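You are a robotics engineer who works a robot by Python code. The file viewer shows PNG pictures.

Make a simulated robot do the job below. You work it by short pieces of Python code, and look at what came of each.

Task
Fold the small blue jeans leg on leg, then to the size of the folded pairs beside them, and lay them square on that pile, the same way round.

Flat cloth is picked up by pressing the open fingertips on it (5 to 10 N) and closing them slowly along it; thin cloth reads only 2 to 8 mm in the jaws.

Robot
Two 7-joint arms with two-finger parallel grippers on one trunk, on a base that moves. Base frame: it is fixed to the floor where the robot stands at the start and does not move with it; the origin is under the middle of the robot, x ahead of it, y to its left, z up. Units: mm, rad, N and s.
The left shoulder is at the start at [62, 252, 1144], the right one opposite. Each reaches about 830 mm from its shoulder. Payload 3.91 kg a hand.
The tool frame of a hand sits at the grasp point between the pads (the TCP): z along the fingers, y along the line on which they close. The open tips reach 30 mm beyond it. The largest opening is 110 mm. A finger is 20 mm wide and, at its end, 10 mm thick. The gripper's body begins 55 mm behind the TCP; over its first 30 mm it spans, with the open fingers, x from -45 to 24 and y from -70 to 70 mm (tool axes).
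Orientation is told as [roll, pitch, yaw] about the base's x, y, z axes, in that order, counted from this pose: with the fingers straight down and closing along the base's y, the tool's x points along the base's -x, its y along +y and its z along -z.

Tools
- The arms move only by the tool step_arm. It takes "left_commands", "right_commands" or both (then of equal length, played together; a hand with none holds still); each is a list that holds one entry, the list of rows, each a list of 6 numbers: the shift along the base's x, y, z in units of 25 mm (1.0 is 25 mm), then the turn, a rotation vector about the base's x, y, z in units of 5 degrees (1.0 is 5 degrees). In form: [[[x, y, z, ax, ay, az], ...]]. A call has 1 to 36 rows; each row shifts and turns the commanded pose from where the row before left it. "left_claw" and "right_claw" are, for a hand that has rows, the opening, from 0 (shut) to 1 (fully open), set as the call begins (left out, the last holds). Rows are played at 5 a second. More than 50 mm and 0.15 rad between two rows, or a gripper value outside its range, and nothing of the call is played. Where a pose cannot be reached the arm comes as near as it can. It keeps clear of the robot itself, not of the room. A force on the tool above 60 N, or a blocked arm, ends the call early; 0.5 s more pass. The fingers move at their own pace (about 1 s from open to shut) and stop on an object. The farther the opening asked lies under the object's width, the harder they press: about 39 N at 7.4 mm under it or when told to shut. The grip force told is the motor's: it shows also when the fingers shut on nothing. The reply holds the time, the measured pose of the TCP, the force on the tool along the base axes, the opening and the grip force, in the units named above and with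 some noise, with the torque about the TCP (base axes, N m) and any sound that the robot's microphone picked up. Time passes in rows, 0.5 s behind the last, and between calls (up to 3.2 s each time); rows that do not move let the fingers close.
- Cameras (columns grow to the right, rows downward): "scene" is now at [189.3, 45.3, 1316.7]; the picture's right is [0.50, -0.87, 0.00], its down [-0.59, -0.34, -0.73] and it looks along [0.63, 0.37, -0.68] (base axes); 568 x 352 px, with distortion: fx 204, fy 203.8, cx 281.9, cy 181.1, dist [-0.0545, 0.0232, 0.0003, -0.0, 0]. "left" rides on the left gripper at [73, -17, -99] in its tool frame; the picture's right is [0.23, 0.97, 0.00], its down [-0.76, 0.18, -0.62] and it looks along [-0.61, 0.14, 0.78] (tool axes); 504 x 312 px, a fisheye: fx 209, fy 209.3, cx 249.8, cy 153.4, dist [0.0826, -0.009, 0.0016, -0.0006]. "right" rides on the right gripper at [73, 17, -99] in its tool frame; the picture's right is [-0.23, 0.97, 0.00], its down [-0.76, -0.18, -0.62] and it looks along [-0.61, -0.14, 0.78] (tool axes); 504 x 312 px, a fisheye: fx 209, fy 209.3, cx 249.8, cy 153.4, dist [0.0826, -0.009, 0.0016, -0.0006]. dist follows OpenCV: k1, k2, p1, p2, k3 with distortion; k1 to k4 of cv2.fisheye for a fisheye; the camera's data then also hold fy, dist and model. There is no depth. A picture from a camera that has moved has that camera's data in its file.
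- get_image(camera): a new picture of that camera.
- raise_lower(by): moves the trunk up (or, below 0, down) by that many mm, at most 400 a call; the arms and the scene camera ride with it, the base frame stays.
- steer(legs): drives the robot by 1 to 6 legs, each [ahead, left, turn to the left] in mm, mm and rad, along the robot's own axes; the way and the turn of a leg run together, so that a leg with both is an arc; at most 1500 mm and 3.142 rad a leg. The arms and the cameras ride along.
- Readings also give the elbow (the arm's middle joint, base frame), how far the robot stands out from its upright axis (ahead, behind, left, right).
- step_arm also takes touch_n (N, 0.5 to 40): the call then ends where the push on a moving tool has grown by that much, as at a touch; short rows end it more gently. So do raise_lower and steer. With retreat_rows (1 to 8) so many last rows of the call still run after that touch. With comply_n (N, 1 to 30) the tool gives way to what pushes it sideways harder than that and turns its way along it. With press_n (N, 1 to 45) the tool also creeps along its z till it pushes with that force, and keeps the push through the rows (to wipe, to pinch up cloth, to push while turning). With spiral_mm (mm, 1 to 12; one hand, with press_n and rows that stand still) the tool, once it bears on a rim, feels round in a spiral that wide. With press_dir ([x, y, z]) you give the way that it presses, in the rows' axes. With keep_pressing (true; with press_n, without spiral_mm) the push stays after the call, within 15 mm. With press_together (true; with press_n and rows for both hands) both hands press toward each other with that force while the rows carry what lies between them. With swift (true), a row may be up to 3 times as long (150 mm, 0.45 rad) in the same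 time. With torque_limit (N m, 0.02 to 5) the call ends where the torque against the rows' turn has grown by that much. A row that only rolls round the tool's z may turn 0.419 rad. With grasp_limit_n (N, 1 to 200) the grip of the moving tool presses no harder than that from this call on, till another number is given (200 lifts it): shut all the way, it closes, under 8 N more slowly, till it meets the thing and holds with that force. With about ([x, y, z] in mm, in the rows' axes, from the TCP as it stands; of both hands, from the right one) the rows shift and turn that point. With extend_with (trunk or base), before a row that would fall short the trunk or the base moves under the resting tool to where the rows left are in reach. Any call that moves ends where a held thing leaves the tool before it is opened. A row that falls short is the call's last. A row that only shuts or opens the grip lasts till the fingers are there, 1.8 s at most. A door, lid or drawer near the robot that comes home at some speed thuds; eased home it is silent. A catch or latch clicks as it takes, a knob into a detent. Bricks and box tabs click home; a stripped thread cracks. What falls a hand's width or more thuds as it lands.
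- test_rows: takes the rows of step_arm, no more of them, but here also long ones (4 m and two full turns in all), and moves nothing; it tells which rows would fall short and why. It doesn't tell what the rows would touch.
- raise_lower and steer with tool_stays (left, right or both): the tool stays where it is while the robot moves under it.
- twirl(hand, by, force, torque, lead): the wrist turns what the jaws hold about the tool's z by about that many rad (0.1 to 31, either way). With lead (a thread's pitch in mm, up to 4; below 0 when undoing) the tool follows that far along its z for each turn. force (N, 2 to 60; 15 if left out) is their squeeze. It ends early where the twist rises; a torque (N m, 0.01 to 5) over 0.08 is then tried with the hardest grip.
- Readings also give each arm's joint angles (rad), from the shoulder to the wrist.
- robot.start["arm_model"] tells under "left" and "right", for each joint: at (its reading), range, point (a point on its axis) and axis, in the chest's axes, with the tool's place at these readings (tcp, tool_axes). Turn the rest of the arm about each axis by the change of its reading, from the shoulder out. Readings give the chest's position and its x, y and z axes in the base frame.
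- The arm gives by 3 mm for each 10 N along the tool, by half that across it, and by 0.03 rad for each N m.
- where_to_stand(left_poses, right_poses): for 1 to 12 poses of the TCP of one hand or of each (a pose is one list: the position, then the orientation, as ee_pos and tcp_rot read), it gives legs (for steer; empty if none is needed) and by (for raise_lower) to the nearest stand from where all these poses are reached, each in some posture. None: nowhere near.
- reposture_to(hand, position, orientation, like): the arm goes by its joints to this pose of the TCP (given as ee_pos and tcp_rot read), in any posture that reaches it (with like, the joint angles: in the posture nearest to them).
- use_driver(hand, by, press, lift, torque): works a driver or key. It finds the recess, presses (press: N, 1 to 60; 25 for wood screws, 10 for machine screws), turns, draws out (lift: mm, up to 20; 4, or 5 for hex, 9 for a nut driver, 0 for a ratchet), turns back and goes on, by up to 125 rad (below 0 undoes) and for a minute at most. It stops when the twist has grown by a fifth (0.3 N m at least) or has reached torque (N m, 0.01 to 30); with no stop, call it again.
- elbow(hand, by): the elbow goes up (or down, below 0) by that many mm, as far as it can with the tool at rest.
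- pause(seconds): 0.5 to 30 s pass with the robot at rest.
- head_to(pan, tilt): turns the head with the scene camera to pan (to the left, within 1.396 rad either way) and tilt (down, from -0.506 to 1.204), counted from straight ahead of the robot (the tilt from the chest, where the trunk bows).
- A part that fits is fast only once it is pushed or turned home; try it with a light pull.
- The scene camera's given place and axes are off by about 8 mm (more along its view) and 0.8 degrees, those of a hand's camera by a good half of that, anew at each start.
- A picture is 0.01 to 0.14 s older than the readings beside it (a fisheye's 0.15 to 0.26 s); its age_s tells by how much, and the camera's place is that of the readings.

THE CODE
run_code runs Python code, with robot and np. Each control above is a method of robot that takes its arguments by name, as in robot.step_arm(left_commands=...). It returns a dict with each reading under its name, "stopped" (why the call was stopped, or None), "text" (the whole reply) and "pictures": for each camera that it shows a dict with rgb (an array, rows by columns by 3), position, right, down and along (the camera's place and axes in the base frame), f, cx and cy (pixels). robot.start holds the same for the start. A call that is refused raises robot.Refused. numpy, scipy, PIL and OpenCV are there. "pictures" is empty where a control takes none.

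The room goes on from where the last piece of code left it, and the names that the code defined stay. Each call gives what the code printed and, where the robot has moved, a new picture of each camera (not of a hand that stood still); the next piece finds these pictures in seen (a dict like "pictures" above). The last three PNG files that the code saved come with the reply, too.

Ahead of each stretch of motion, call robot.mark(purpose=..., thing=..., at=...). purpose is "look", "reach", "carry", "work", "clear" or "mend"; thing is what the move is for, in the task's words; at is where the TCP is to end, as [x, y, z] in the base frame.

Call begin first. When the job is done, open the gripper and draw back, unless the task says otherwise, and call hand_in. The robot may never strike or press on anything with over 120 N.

Request:
begin()

```text
The code runs in /workdir/runs/start0.
time: 0.0
left_ee_pos: [327.1, 346.9, 1165.9]
left_tcp_rot: [0.0, -0.002, -0.002]
left_wrist_force: [0.0, 0.0, 0.0]
left_wrist_torque: [0.0, 0.0, 0.0]
left_finger_gap: 109.9
left_finger_force: 0.0
left_joint angles: [0.546, 2.168, 0.344, 2.173, 2.3, -1.552, 0.674]
left_elbow: [71.9, 522.0, 1341.1]
right_ee_pos: [299.6, 34.2, 1135.6]
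right_tcp_rot: [0.002, -0.004, -0.007]
right_wrist_force: [0.0, 0.0, 0.0]
right_wrist_torque: [0.0, 0.0, 0.0]
right_finger_gap: 109.9
right_finger_force: 0.0
right_joint angles: [2.306, 0.087, -1.232, 1.934, -1.175, 1.794, -1.197]
right_elbow: [380.1, -253.0, 1246.0]
trunk travel left (down, up): [-407.0, 107.0]
robot x, y, heading: [-1.3, -2.2, -0.004]
stands out: [450.0, 290.0, 600.0, 320.0]
chest position: [44.0, -0.0, 1153.2]
chest axes: [[0.8981, 0.0, -0.4397], [0.0, 1.0, 0.0], [0.4397, 0.0, 0.8981]]
head pan, tilt: [0.524, 0.749]
at 0 s; pictures: scene, right, left
```

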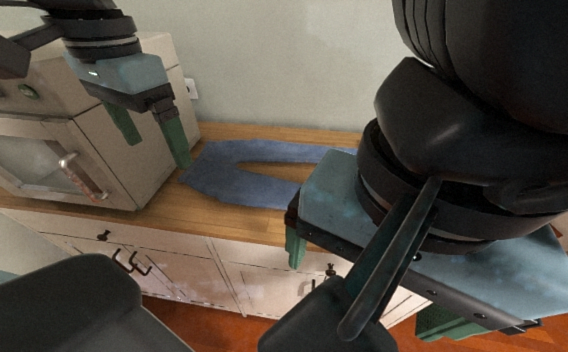

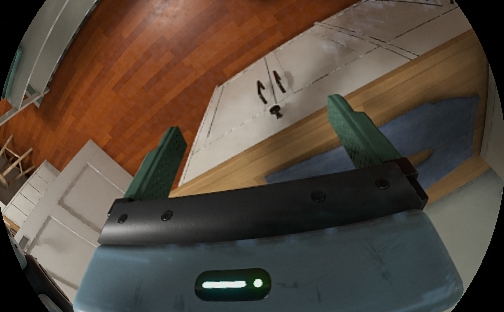

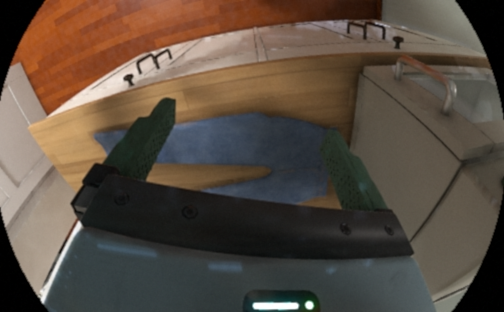

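```python
from PIL import Image
import cv2
print(robot.start.keys())
for k,p in robot.start['pictures'].items():
    print(k,{a:(b if a!='rgb' else b.shape) for a,b in p.items()})
    Image.fromarray(p['rgb']).resize((p['rgb'].shape[1]*3,p['rgb'].shape[0]*3),Image.LANCZOS).save(f's_{k}.png')
print(robot.start['arm_model'])
```

```text
dict_keys(['stopped', 'text', 'time', 'left_ee_pos', 'left_tcp_rot', 'left_wrist_force', 'left_wrist_torque', 'left_finger_gap', 'left_finger_force', 'left_joint angles', 'left_elbow', 'right_ee_pos', 'right_tcp_rot', 'right_wrist_force', 'right_wrist_torque', 'right_finger_gap', 'right_finger_force', 'right_joint angles', 'right_elbow', 'trunk travel left (down, up)', 'robot x, y, heading', 'stands out', 'chest position', 'chest axes', 'head pan, tilt', 'pictures', 'arm_model'])
scene {'position': array([ 189.3,   45.3, 1316.7]), 'right': array([ 0.4997, -0.8662,  0.    ]), 'down': array([-0.5897, -0.3402, -0.7324]), 'along': array([ 0.6344,  0.366 , -0.6808]), 'f': 204.0, 'cx': 281.9, 'cy': 181.1, 'fy': 203.8, 'dist': array([-0.0545,  0.0232,  0.0003, -0.    ,  0.    ]), 'model': 'radial', 'age_s': 0.031, 'rgb': (352, 568, 3)}
right {'position': array([ 225.6,   51.6, 1234.5]), 'right': array([0.2339, 0.9723, 0.0019]), 'down': array([ 0.7584, -0.1837,  0.6254]), 'along': array([ 0.6085, -0.1448, -0.7803]), 'f': 209.0, 'cx': 249.8, 'cy': 153.4, 'fy': 209.3, 'dist': array([ 0.0826, -0.009 ,  0.0016, -0.0006]), 'model': 'fisheye', 'age_s': 0.168, 'rgb': (312, 504, 3)}
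left {'position': array([ 254.5,  330.2, 1265.1]), 'right': array([-2.257e-01,  9.742e-01, -8.000e-04]), 'down': array([0.7602, 0.1766, 0.6253]), 'along': array([ 0.6093,  0.1405, -0.7804]), 'f': 209.0, 'cx': 249.8, 'cy': 153.4, 'fy': 209.3, 'dist': array([ 0.0826, -0.009 ,  0.0016, -0.0006]), 'model': 'fisheye', 'age_s': 0.169, 'rgb': (312, 504, 3)}
{'left': {'at': [0.54559, 2.16805, 0.34366, 2.17206, 2.29947, -1.5509, 0.673], 'range': [[-1.15192, 2.96706], [-0.40143, 2.56563], [-2.56563, 2.56563], [0.03491, 2.51327], [-2.86234, 2.86234], [-2.00713, 2.00713], [-3.00197, 3.00197]], 'point': [[20.0, 182.0, 0.0], [20.0, 252.0, 0.0], [-9.1, 334.6, 48.0], [-57.3, 521.5, 181.8], [16.5, 477.4, 238.2], [164.7, 347.1, 306.5], [189.0, 347.1, 257.2]], 'axis': [[0.0, -1.0, 0.0], [0.8549, 0.0, 0.5189], [0.2918, -0.8269, -0.4807], [0.6919, 0.5295, -0.4908], [-0.7096, 0.624, -0.3272], [-0.56, -0.7813, -0.2756], [-0.4417, 0.0002, 0.8971]], 'slides': [False, False, False, False, False, False, False], 'tcp': [248.6, 347.0, 136.1], 'tool_axes': [[-0.8971, 0.0011, -0.4417], [0.001, 1.0, 0.0003], [0.4417, -0.0002, -0.8971]]}, 'right': {'at': [2.30593, 0.08779, -1.23203, 1.93365, -1.1753, 1.79472, -1.19677], 'range': [[-1.15192, 2.96706], [-0.40143, 2.56563], [-2.56563, 2.56563], [0.03491, 2.51327], [-2.86234, 2.86234], [-2.00713, 2.00713], [-3.00197, 3.00197]], 'point': [[20.0, -182.0, 0.0], [20.0, -252.0, 0.0], [93.8, -260.8, 66.7], [261.1, -253.0, 231.4], [239.5, -156.1, 257.8], [153.1, 33.9, 267.2], [177.5, 34.0, 217.9]], 'axis': [[0.0, -1.0, 0.0], [0.6706, 0.0, -0.7418], [0.7389, -0.0877, 0.668], [-0.6541, -0.331, 0.6801], [-0.4133, 0.9095, 0.0452], [-0.8366, -0.3596, -0.4132], [0.4423, 0.0015, -0.8969]], 'slides': [False, False, False, False, False, False, False], 'tcp': [237.2, 34.2,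 96.8], 'tool_axes': [[-0.8969, 0.0062, -0.4423], [0.0049, 1.0, 0.0041], [0.4423, 0.0015, -0.8969]]}}
at 0 s; pictures: s_scene.png, s_right.png, s_left.png
```

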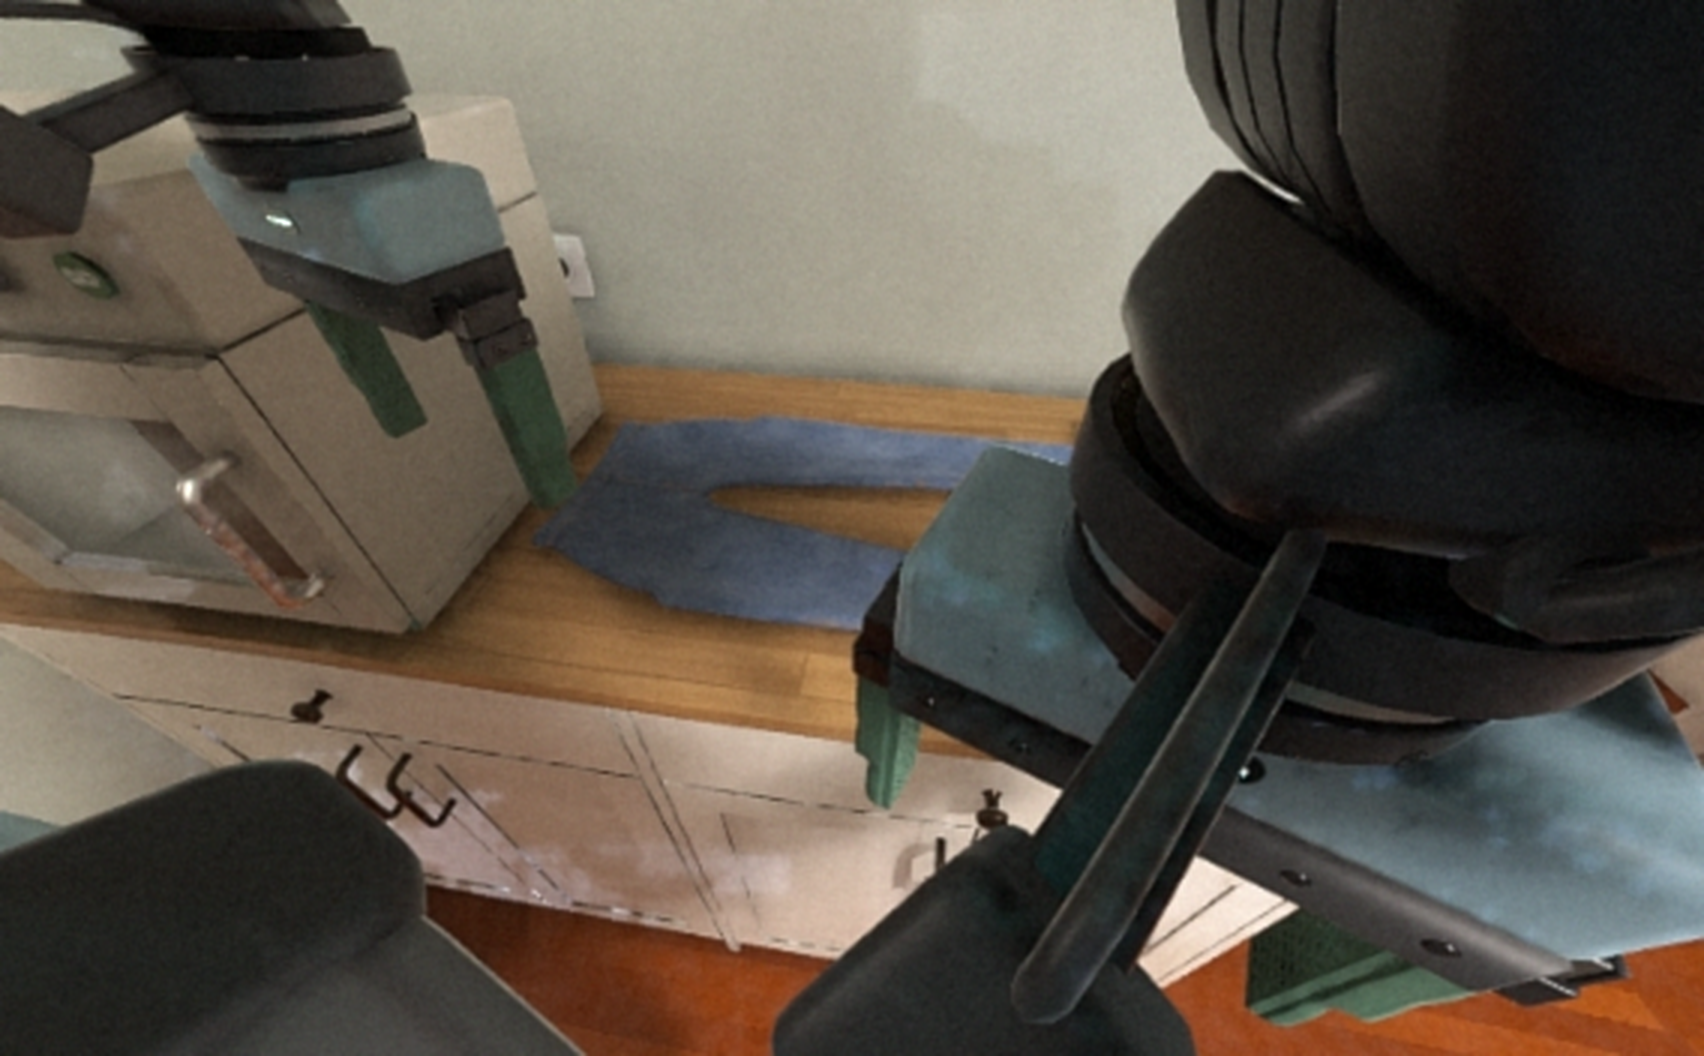

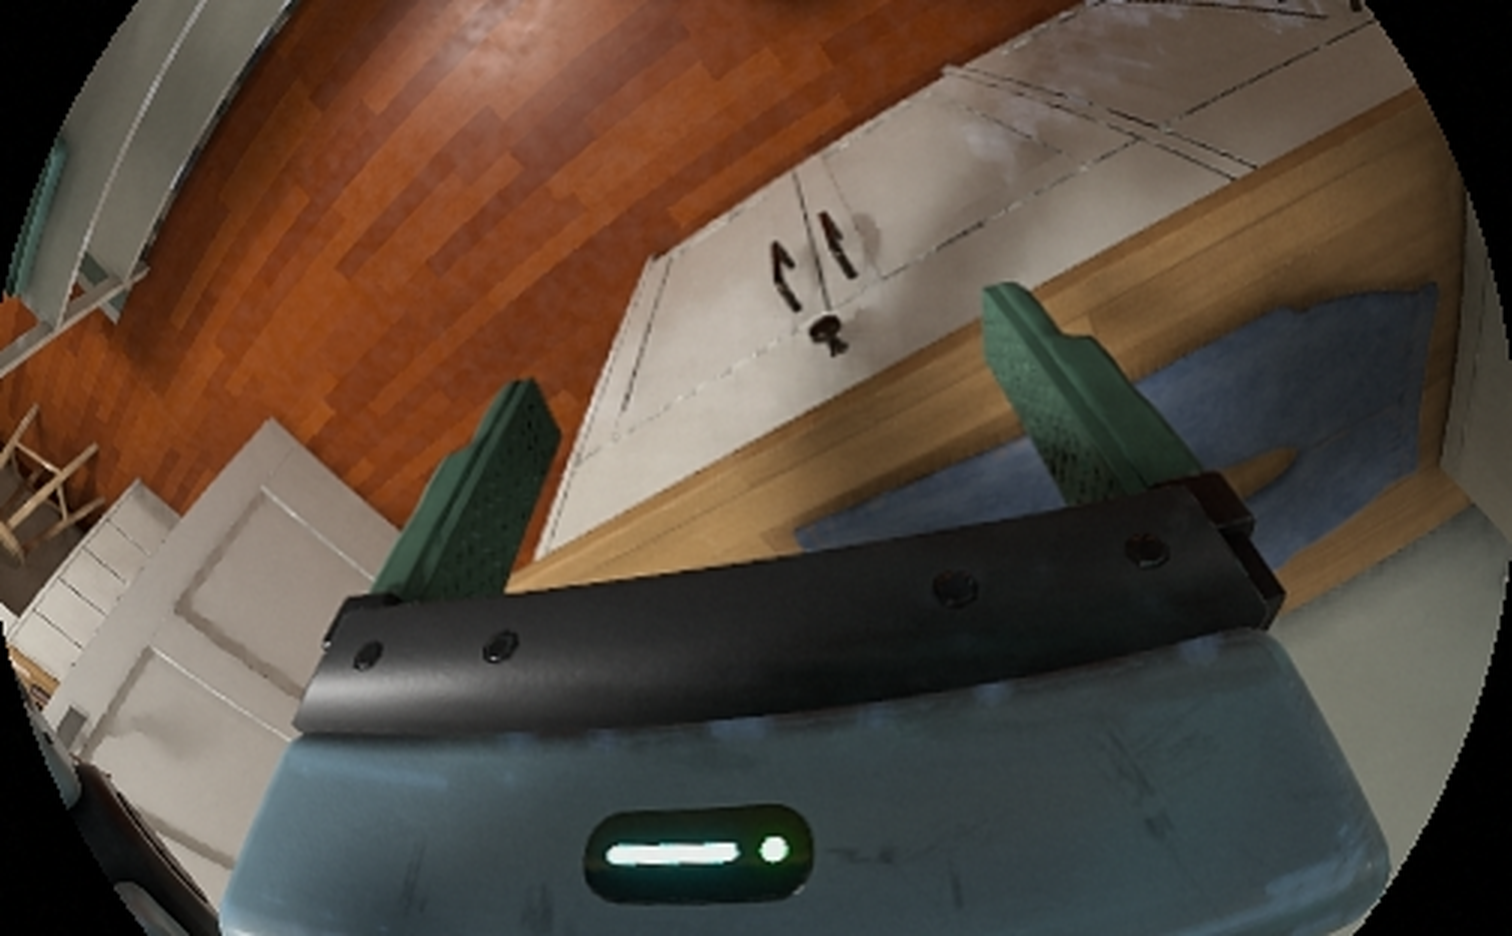

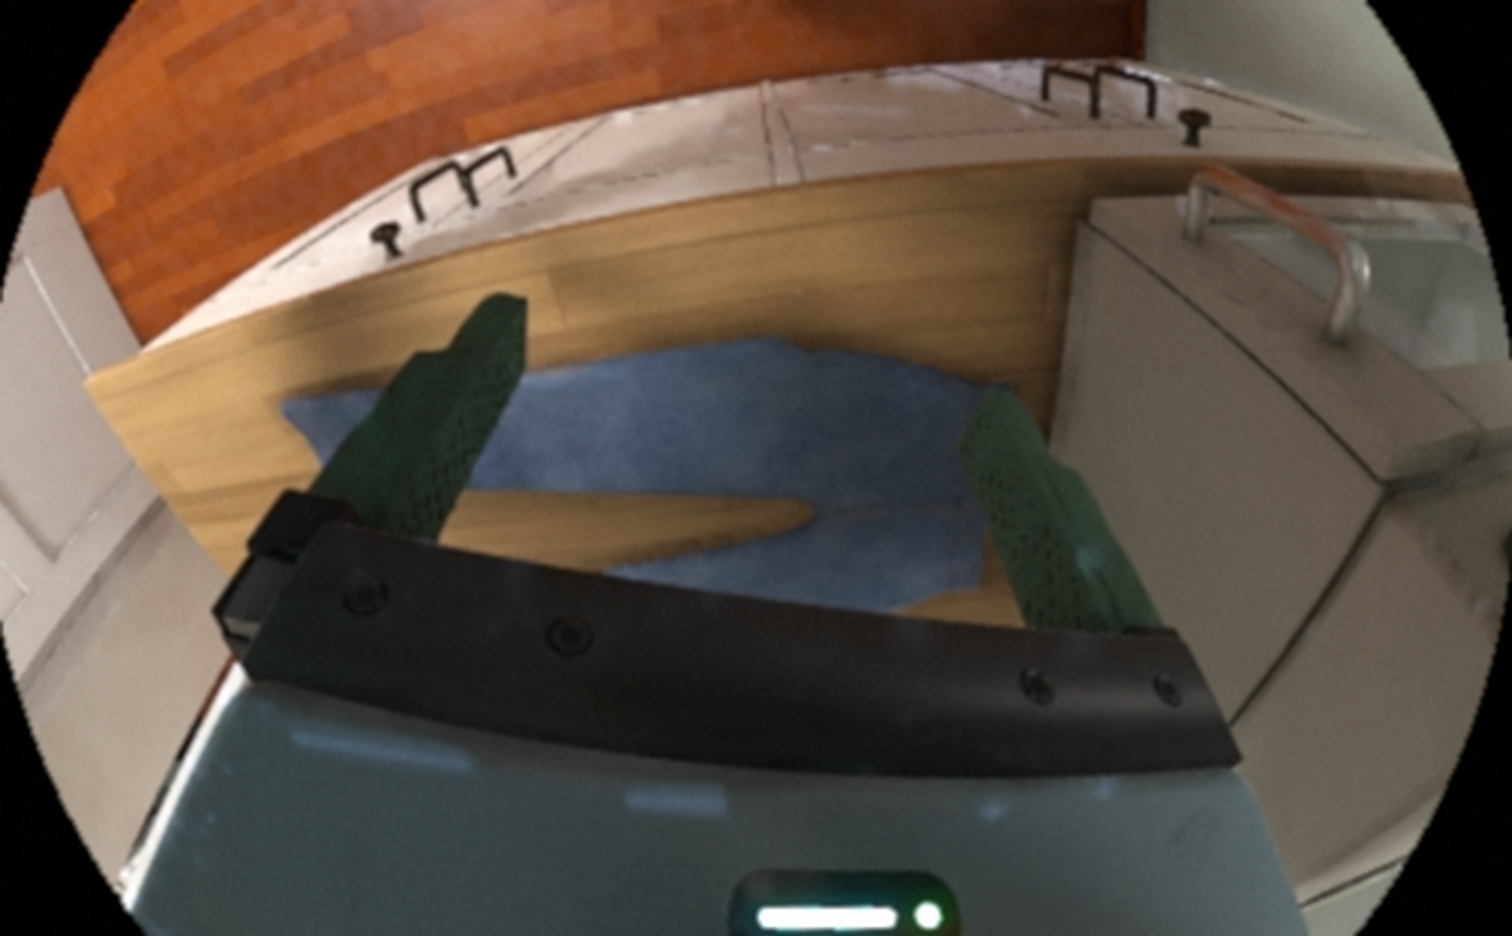

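```python
from scipy.spatial.transform import Rotation as Rot
def KM(p): return np.array([[p['f'],0,p['cx']],[0,p['fy'],p['cy']],[0,0,1.]])
def RM(p): return np.stack([p['right'],p['down'],p['along']],1)
def ray(p,u,v):
    pt=np.array([[[u,v]]],float)
    if p['model']=='fisheye': n=cv2.fisheye.undistortPoints(pt,KM(p),np.array(p['dist'],float))[0,0]
    else: n=cv2.undistortPointsIter(pt,KM(p),np.array(p['dist'],float),None,None,(3,100,1e-9))[0,0]
    d=RM(p)@np.array([n[0],n[1],1.]); return d/np.linalg.norm(d)
def proj(p,X):
    X=np.asarray(X,float).reshape(-1,3); c=(X-p['position'])@RM(p)
    r=np.hypot(c[:,0],c[:,1])+1e-9; k=p['dist']
    if p['model']=='fisheye':
        th=np.arctan2(r,c[:,2]); td=th*(1+k[0]*th**2+k[1]*th**4+k[2]*th**6+k[3]*th**8)
        x=c[:,0]/r*td; y=c[:,1]/r*td; bad=th>1.5
    else:
        z=np.maximum(c[:,2],1e-6); x=c[:,0]/z; y=c[:,1]/z; r2=x*x+y*y
        s=1+k[0]*r2+k[1]*r2**2+k[4]*r2**3
        x,y=x*s+2*k[2]*x*y+k[3]*(r2+2*x*x), y*s+k[2]*(r2+2*y*y)+2*k[3]*x*y; bad=(c[:,2]<=1)|(r2>4)
    uv=np.stack([x*p['f']+p['cx'],y*p['fy']+p['cy']],1); uv[bad]=-1000
    return uv
def onz(p,u,v,z):
    d=ray(p,u,v); return p['position']+d*(z-p['position'][2])/d[2]
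def tri(obs):
    A=np.zeros((3,3));b=np.zeros(3)
    for p,u,v in obs:
        d=ray(p,u,v);M=np.eye(3)-np.outer(d,d);A+=M;b+=M@p['position']
    X=np.linalg.solve(A,b)
    return X.round(1),[np.round(proj(p,X)[0]-[u,v],1) for p,u,v in obs]
P0=robot.start['pictures']
def o3(p,u,v,s=3): return (p,(u+.5)/s-.5,(v+.5)/s-.5)
print(tri([o3(P0['scene'],710,495),o3(P0['left'],815,512),o3(P0['right'],1297,453)]))
print(tri([o3(P0['scene'],533,542),o3(P0['right'],1438,284)]))
print(tri([o3(P0['scene'],625,424),o3(P0['left'],978,587),o3(P0['right'],1417,470)]))
print(tri([o3(P0['left'],281,404),o3(P0['right'],795,532)]))
print(tri([o3(P0['scene'],415,630),o3(P0['left'],1092,200)]))
```

```text
(array([602.6, 466. , 875.1]), [array([ 0.8, -1.5]), array([-0.5,  0.5]), array([ 0.1, -2.8])])
(array([420.7, 526.6, 917. ]), [array([ 2.6, -1.7]), array([ 1.1, -3.7])])
(array([651. , 644.8, 891.4]), [array([ 1.1, -1.4]), array([-0.7,  0.8]), array([ 0.6, -3.2])])
(array([576. ,   4.1, 887.5]), [array([ 0.3, -0.7]), array([0. , 0.8])])
(array([293.3, 563.8, 884.5]), [array([-0.1,  0. ]), array([-0.,  0.])])
at 0 s; pictures: none, as the robot has not moved
```

```python
from PIL import ImageDraw
def ortho(p,z,org,ang,ur,vr,s=1.0,grid=50):
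    # frame: a = ahead (angle ang), l = left ; picture up = ahead, picture right = -left
    a=np.array([np.cos(ang),np.sin(ang),0]); l=np.array([-np.sin(ang),np.cos(ang),0])
    A=np.arange(ur[1],ur[0],-1/s); L=np.arange(vr[1],vr[0],-1/s)
    AA,LL=np.meshgrid(A,L,indexing='ij')
    X=np.array([org[0],org[1],z])+AA[...,None]*a+LL[...,None]*l
    uv=proj(p,X.reshape(-1,3)).reshape(*AA.shape,2).astype(np.float32)
    im=cv2.remap(p['rgb'],uv[...,0],uv[...,1],cv2.INTER_CUBIC)
    I=Image.fromarray(im)
    if grid:
        d=ImageDraw.Draw(I,'RGBA')
        for g in range(int(np.ceil(ur[0]/grid))*grid,int(ur[1]),grid):
            y=(ur[1]-g)*s; d.line([(0,y),(I.width,y)],fill=(255,255,255,50)); d.text((2,y-11),str(g),fill=(255,255,0,255))
        for g in range(int(np.ceil(vr[0]/grid))*grid,int(vr[1]),grid):
            x=(vr[1]-g)*s; d.line([(x,0),(x,I.height)],fill=(255,255,255,50)); d.text((x+2,2),str(g),fill=(255,255,0,255))
    return I
for k in P0: ortho(P0[k],882,[0,0],0,(100,1200),(-500,900),1.0,100).save(f'o_{k}.png')
```

```text
at 0 s; pictures: o_scene.png, o_right.png, o_left.png
```

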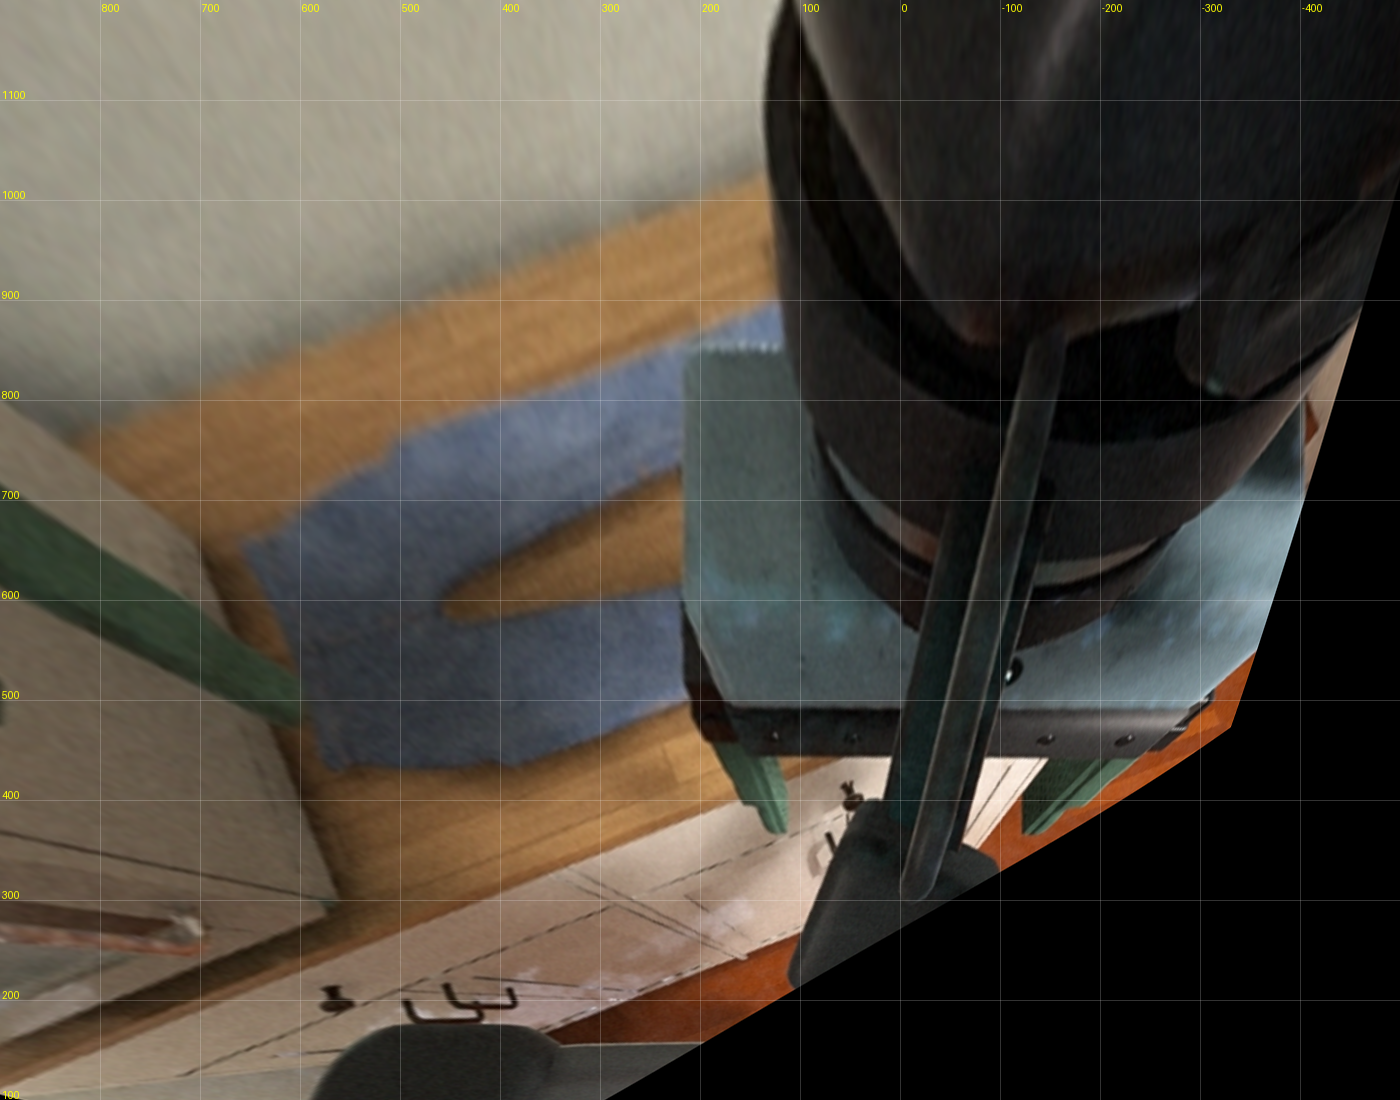

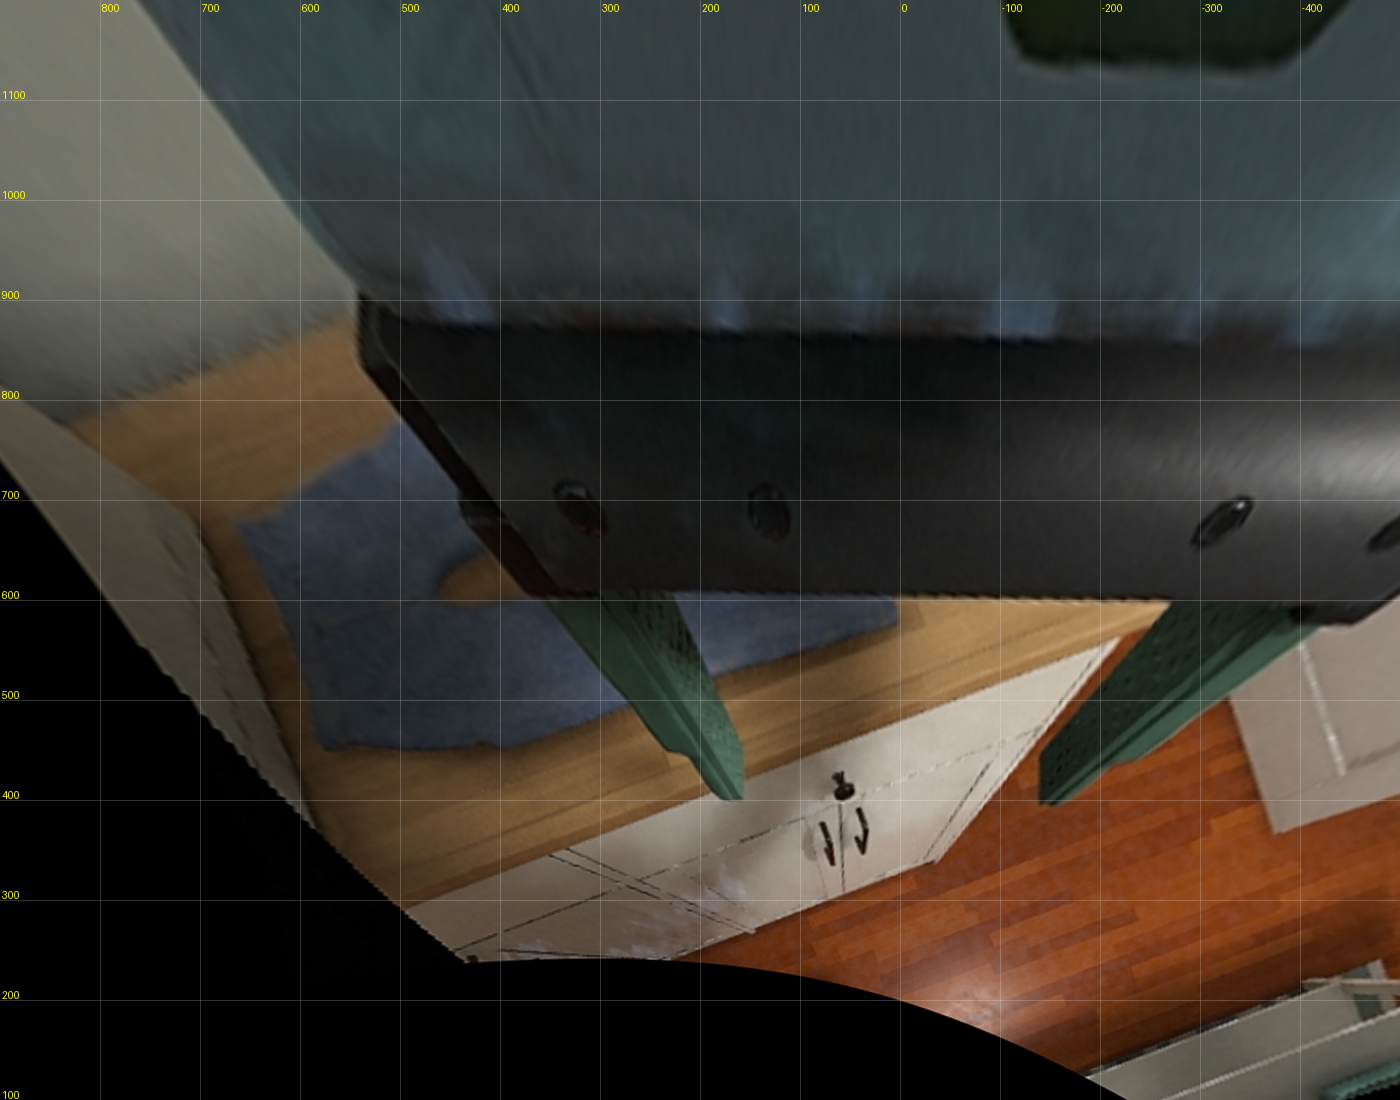

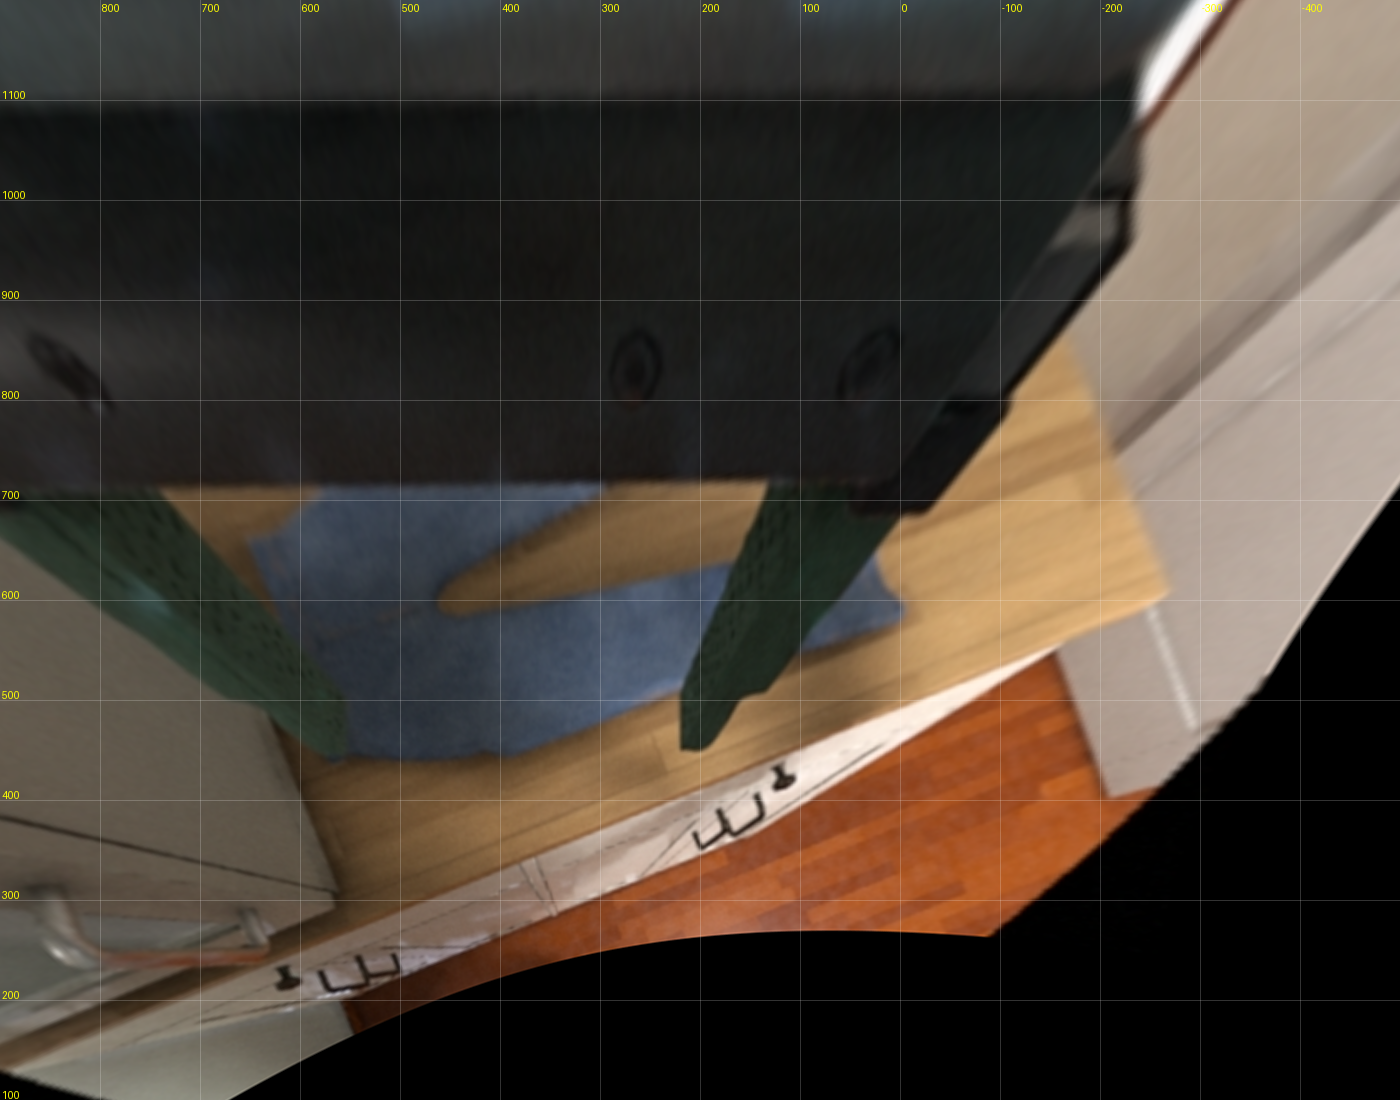

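```python
ANG=np.radians(22.0)
def toC(X):
    X=np.asarray(X,float); c,s=np.cos(ANG),np.sin(ANG)
    return np.stack([X[...,0]*c+X[...,1]*s,-X[...,0]*s+X[...,1]*c,X[...,2]],-1)
def toB(X):
    X=np.asarray(X,float); c,s=np.cos(ANG),np.sin(ANG)
    return np.stack([X[...,0]*c-X[...,1]*s,X[...,0]*s+X[...,1]*c,X[...,2]],-1)
np.set_printoptions(suppress=True,precision=1,linewidth=160)
S=P0['scene'];L=P0['left'];Rr=P0['right']
for n,o in dict(ovenBackBot=o3(S,603,412),ovenFrontBot=o3(S,415,630),e1=o3(S,100,620),e2=o3(S,800,718),eL1=o3(L,85,380),eL2=o3(L,780,195),eL3=o3(L,1300,165),wall1=o3(S,600,365),wall2=o3(S,1080,398)).items():
    print(n,toC(onz(*o,882)))
B=onz(*o3(S,603,412),882)
for z in range(1100,1350,25): print(z,proj(S,[B[0],B[1],z])*3)
print('oven seam',toC(tri([o3(S,218,353),o3(L,1385,487)])[0]))
print('knob',toC(tri([o3(S,992,815),o3(L,386,238),o3(Rr,824,329)])[0]))
print('handle',toC(tri([o3(S,190,490),o3(L,1355,255)])[0]))
Image.fromarray(Rr['rgb'][:60,150:400]).resize((1500,360),Image.LANCZOS).save('a.png')
```

```text
ovenBackBot [874.6 406.1 882. ]
ovenFrontBot [484.9 415.3 882. ]
e1 [454.  719.8 882. ]
e2 [447.7  44.7 882. ]
eL1 [ 460.4 -468.   882. ]
eL2 [461.9 212.5 882. ]
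eL3 [459.8 585.3 882. ]
wall1 [1007.9  472.3  882. ]
wall2 [1005.4 -250.7  882. ]
1100 [[552.5 245.1]]
1125 [[545.6 221.7]]
1150 [[538.3 197.1]]
1175 [[530.6 171.4]]
1200 [[522.5 144.2]]
1225 [[513.9 115.5]]
1250 [[504.7  85.1]]
1275 [[494.8  52.8]]
1300 [[484.2  18.2]]
1325 [[472.5 -19. ]]
oven seam [ 484.5  398.3 1156. ]
knob [ 453.4 -126.7  762.6]
handle [ 441.6  439.3 1076.9]
at 0 s; pictures: a.png
```

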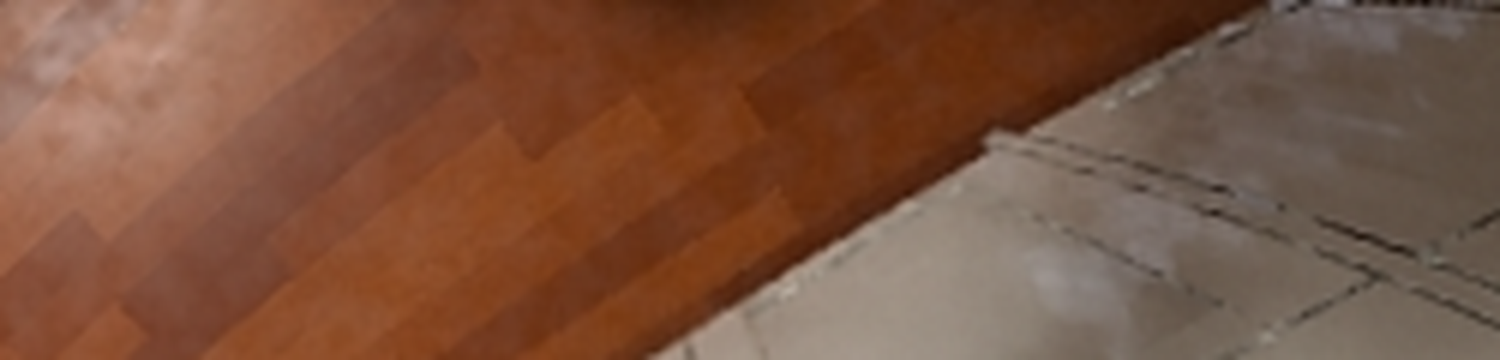

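```python
R0=np.diag([-1.,1,-1])
ST=dict(robot.start)
def upd(r):
    for k,v in r.items():
        if k!='pictures': ST[k]=v
    return r
def rpy2R(rpy): return Rot.from_euler('xyz',rpy).as_matrix()@R0
def R2rpy(R): return Rot.from_matrix(R@R0.T).as_euler('xyz')
def pose(h): return np.array(ST[h+'_ee_pos'],float), rpy2R(ST[h+'_tcp_rot'])
def rows_from(poses,start):
    out=[];p0,Ra=start
    for p,Rb in poses:
        out.append(list((p-p0)/25)+list(Rot.from_matrix(Rb@Ra.T).as_rotvec()/np.radians(5)));p0,Ra=p,Rb
    return [[float(x) for x in r] for r in out]
def ease(n):
    t=np.arange(1,n+1)/n; return 0.25*t+0.75*(0.5-0.5*np.cos(np.pi*t))
def line(start,end,n):
    p0,Ra=start;p1,Rb=end; rv=Rot.from_matrix(Rb@Ra.T).as_rotvec()
    return [(p0+(p1-p0)*s,Rot.from_rotvec(rv*s).as_matrix()@Ra) for s in ease(n)]
def show(r,hands=('left','right')):
    print('stopped:',r.get('stopped'),'t',r.get('time'))
    for h in hands:
        if h+'_ee_pos' in r:
            print(h,'C',toC(r[h+'_ee_pos']),'rpy',np.degrees(r[h+'_tcp_rot']),'F',r[h+'_wrist_force'],'gap',r[h+'_finger_gap'],r[h+'_finger_force'],'elbowC',toC(r[h+'_elbow']))
def up(p,name,s=3,box=None):
    im=p['rgb'] if box is None else p['rgb'][box[1]:box[3],box[0]:box[2]]
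    Image.fromarray(im).resize((im.shape[1]*s,im.shape[0]*s),Image.LANCZOS).save(name)
st=pose('right'); tgt=np.array([370.,-290,1130])
rows=rows_from(line(st,(tgt,rpy2R([0,0,0])),12),st)
print(robot.test_rows(right_commands=[rows])['text'])
robot.mark(purpose='reach',thing='hem end of the small blue jeans',at=tgt.tolist())
r=upd(robot.step_arm(right_commands=[rows]))
print(r['text'])
p=robot.get_image(camera='scene')['pictures']['scene']; P1=p
up(p,'a.png'); ortho(p,882,[0,0],ANG,(400,1100),(-600,500),1.3,50).save('b.png')
```

```text
every row is in reach
time: 3.0
left_ee_pos: [327.1, 347.0, 1165.9]
left_tcp_rot: [0.0, -0.002, -0.002]
left_wrist_force: [0.0, -0.1, 0.0]
left_wrist_torque: [0.01, 0.0, 0.0]
left_finger_gap: 109.9
left_finger_force: 0.1
left_joint angles: [0.548, 2.168, 0.344, 2.171, 2.3, -1.553, 0.672]
left_elbow: [71.8, 521.0, 1341.1]
right_ee_pos: [369.4, -290.6, 1129.7]
right_tcp_rot: [0.004, 0.002, 0.004]
right_wrist_force: [0.0, 0.0, -0.3]
right_wrist_torque: [0.01, 0.0, 0.01]
right_finger_gap: 109.9
right_finger_force: 0.0
right_joint angles: [2.372, 1.117, -1.363, 2.155, -1.138, 1.902, -2.016]
right_elbow: [222.1, -538.0, 1207.1]
right joints allow a turn about the tool's z of: [5.061, -1.047]
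trunk travel left (down, up): [-407.0, 107.0]
robot x, y, heading: [-1.3, -2.2, -0.004]
stands out: [420.0, 290.0, 600.0, 610.0]
chest position: [44.1, 0.1, 1152.3]
chest axes: [[0.8976, 0.0, -0.4409], [0.0, 1.0, -0.0001], [0.4409, 0.0001, 0.8976]]
head pan, tilt: [0.524, 0.749]
at 3 s; pictures: scene, right, a.png, b.png
```

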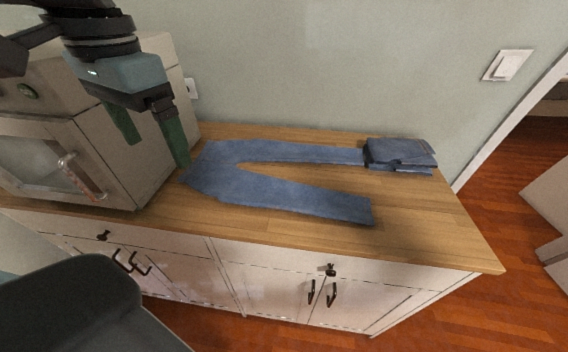

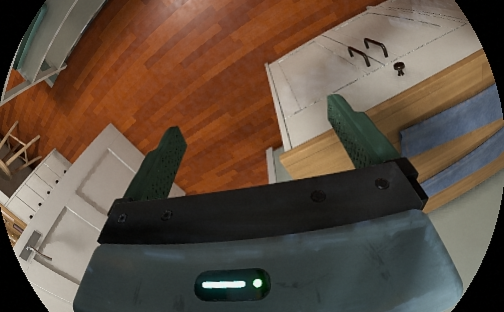

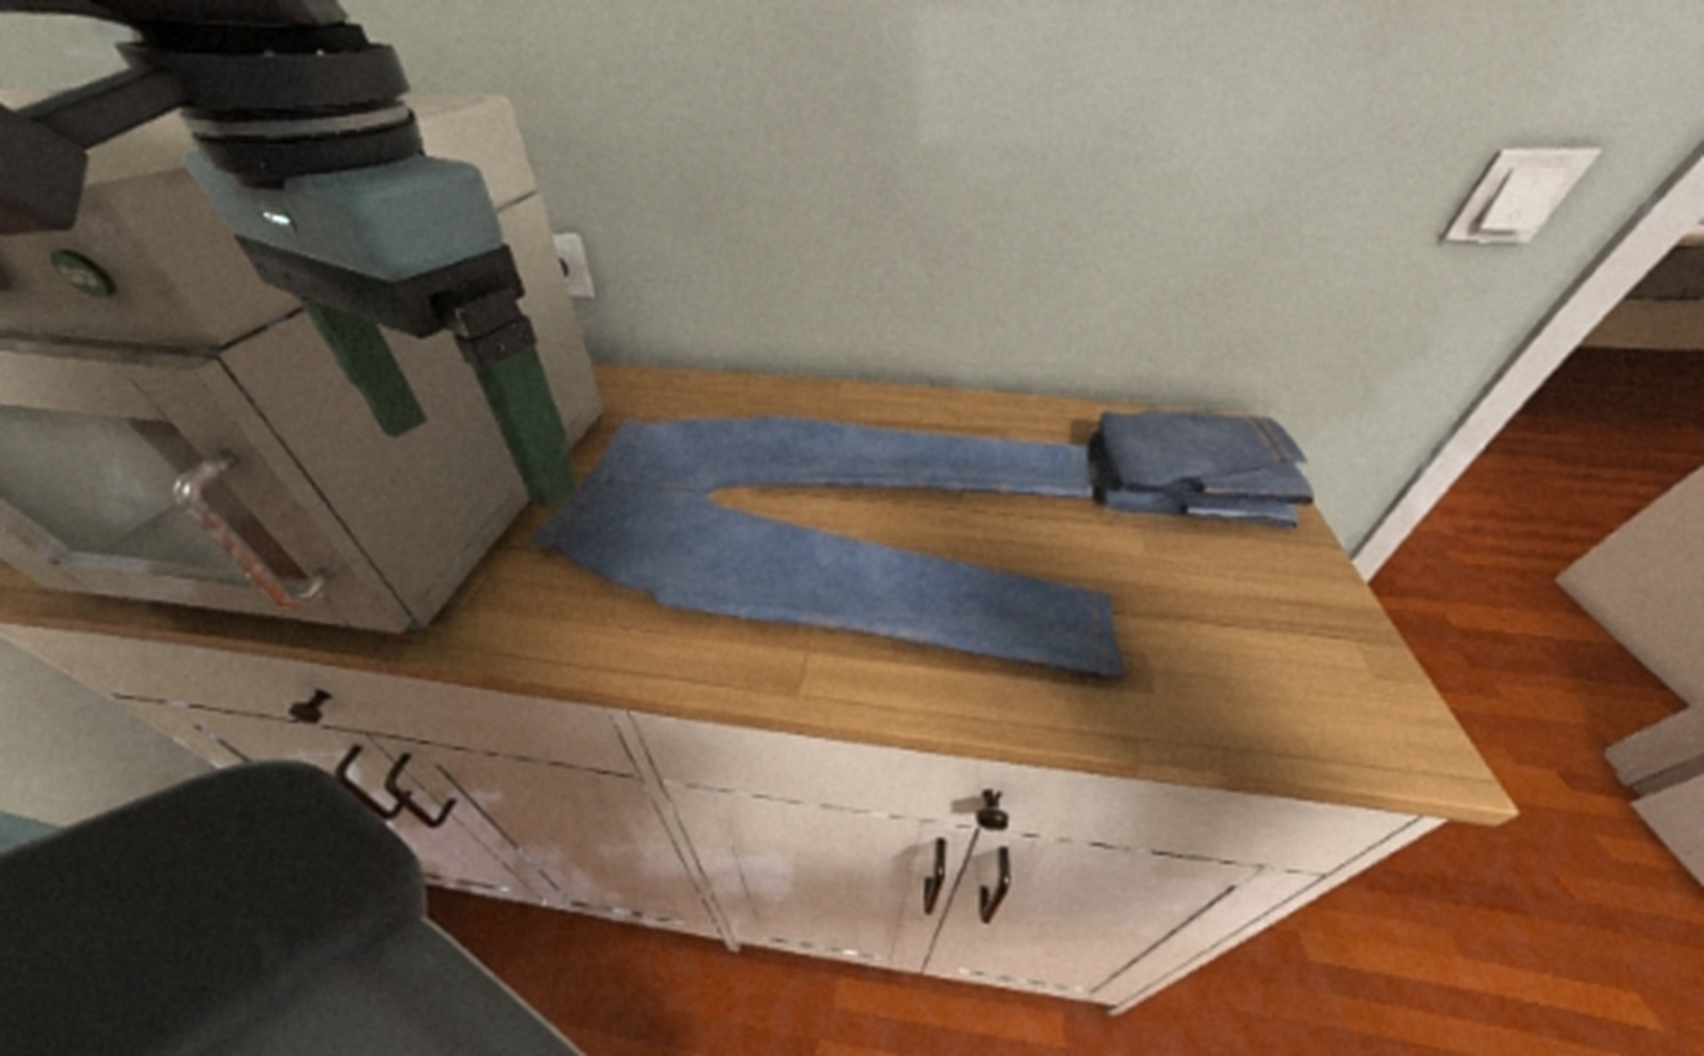

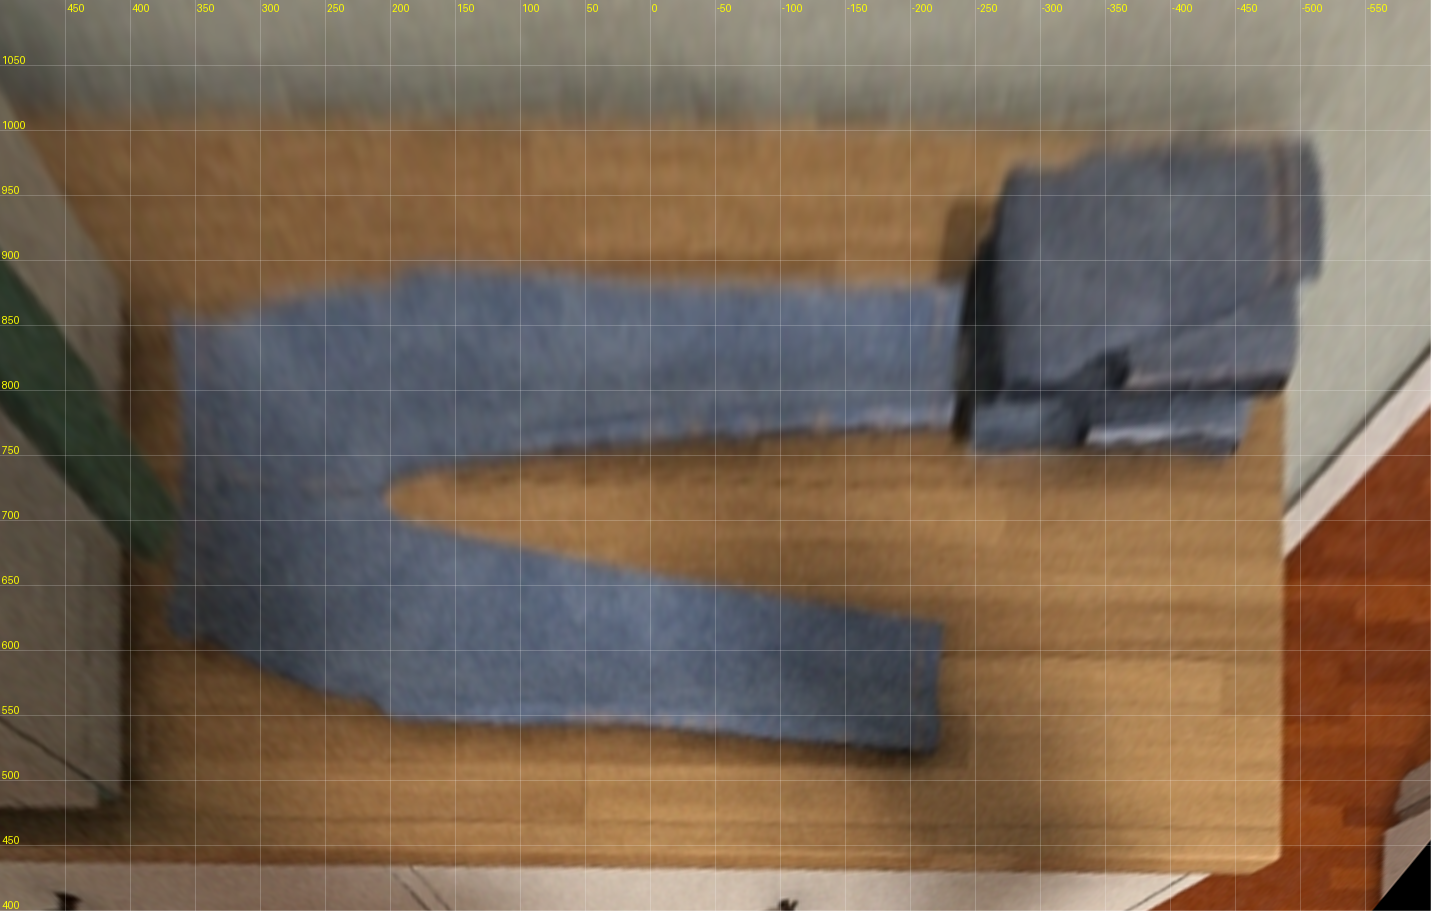

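```python
def avg(cam,n=8):
    ps=[robot.get_image(camera=cam)['pictures'][cam] for i in range(n)]
    p=dict(ps[-1]); p['rgb']=np.mean([q['rgb'].astype(float) for q in ps],0).round().astype(np.uint8); return p
P1=avg('scene')
up(P1,'a.png',12,(350,125,450,185))
RzC=Rot.from_euler('z',ANG).as_matrix()
def RC(yaw=0,tl=0,ta=0):
    # counter-frame orientation: yaw about z; then ta: fingers point ahead(+a); tl: fingers point left(+l)
    return RzC@Rot.from_euler('x',np.radians(tl)).as_matrix()@Rot.from_euler('y',-np.radians(ta)).as_matrix()@Rot.from_euler('z',np.radians(yaw)).as_matrix()@R0
def PP(c,R): return [float(x) for x in list(toB(c))+list(R2rpy(R))]
print(RzC.T@RC(90,10,0))
for yl,yr in [(90,-90),(90,90),(-90,-90),(0,0)]:
  for ta in (0,15):
    w=robot.where_to_stand(left_poses=[PP([835,330,912],RC(yl,10,ta)),PP([620,330,920],RC(yl,10,45))],right_poses=[PP([860,-210,912],RC(yr,0,ta)),PP([540,-205,920],RC(yr,0,45))])
    print(yl,yr,ta,w['text'])
```

```text
[[-0.  -1.   0. ]
 [-1.   0.   0.2]
 [-0.2  0.  -1. ]]
90 -90 0 legs: None
by: None
90 -90 15 legs: None
by: None
90 90 0 legs: None
by: None
90 90 15 legs: None
by: None
-90 -90 0 legs: None
by: None
-90 -90 15 legs: None
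by: None
0 0 0 legs: None
by: None
0 0 15 legs: None
by: None
at 3 s; pictures: scene, a.png
```

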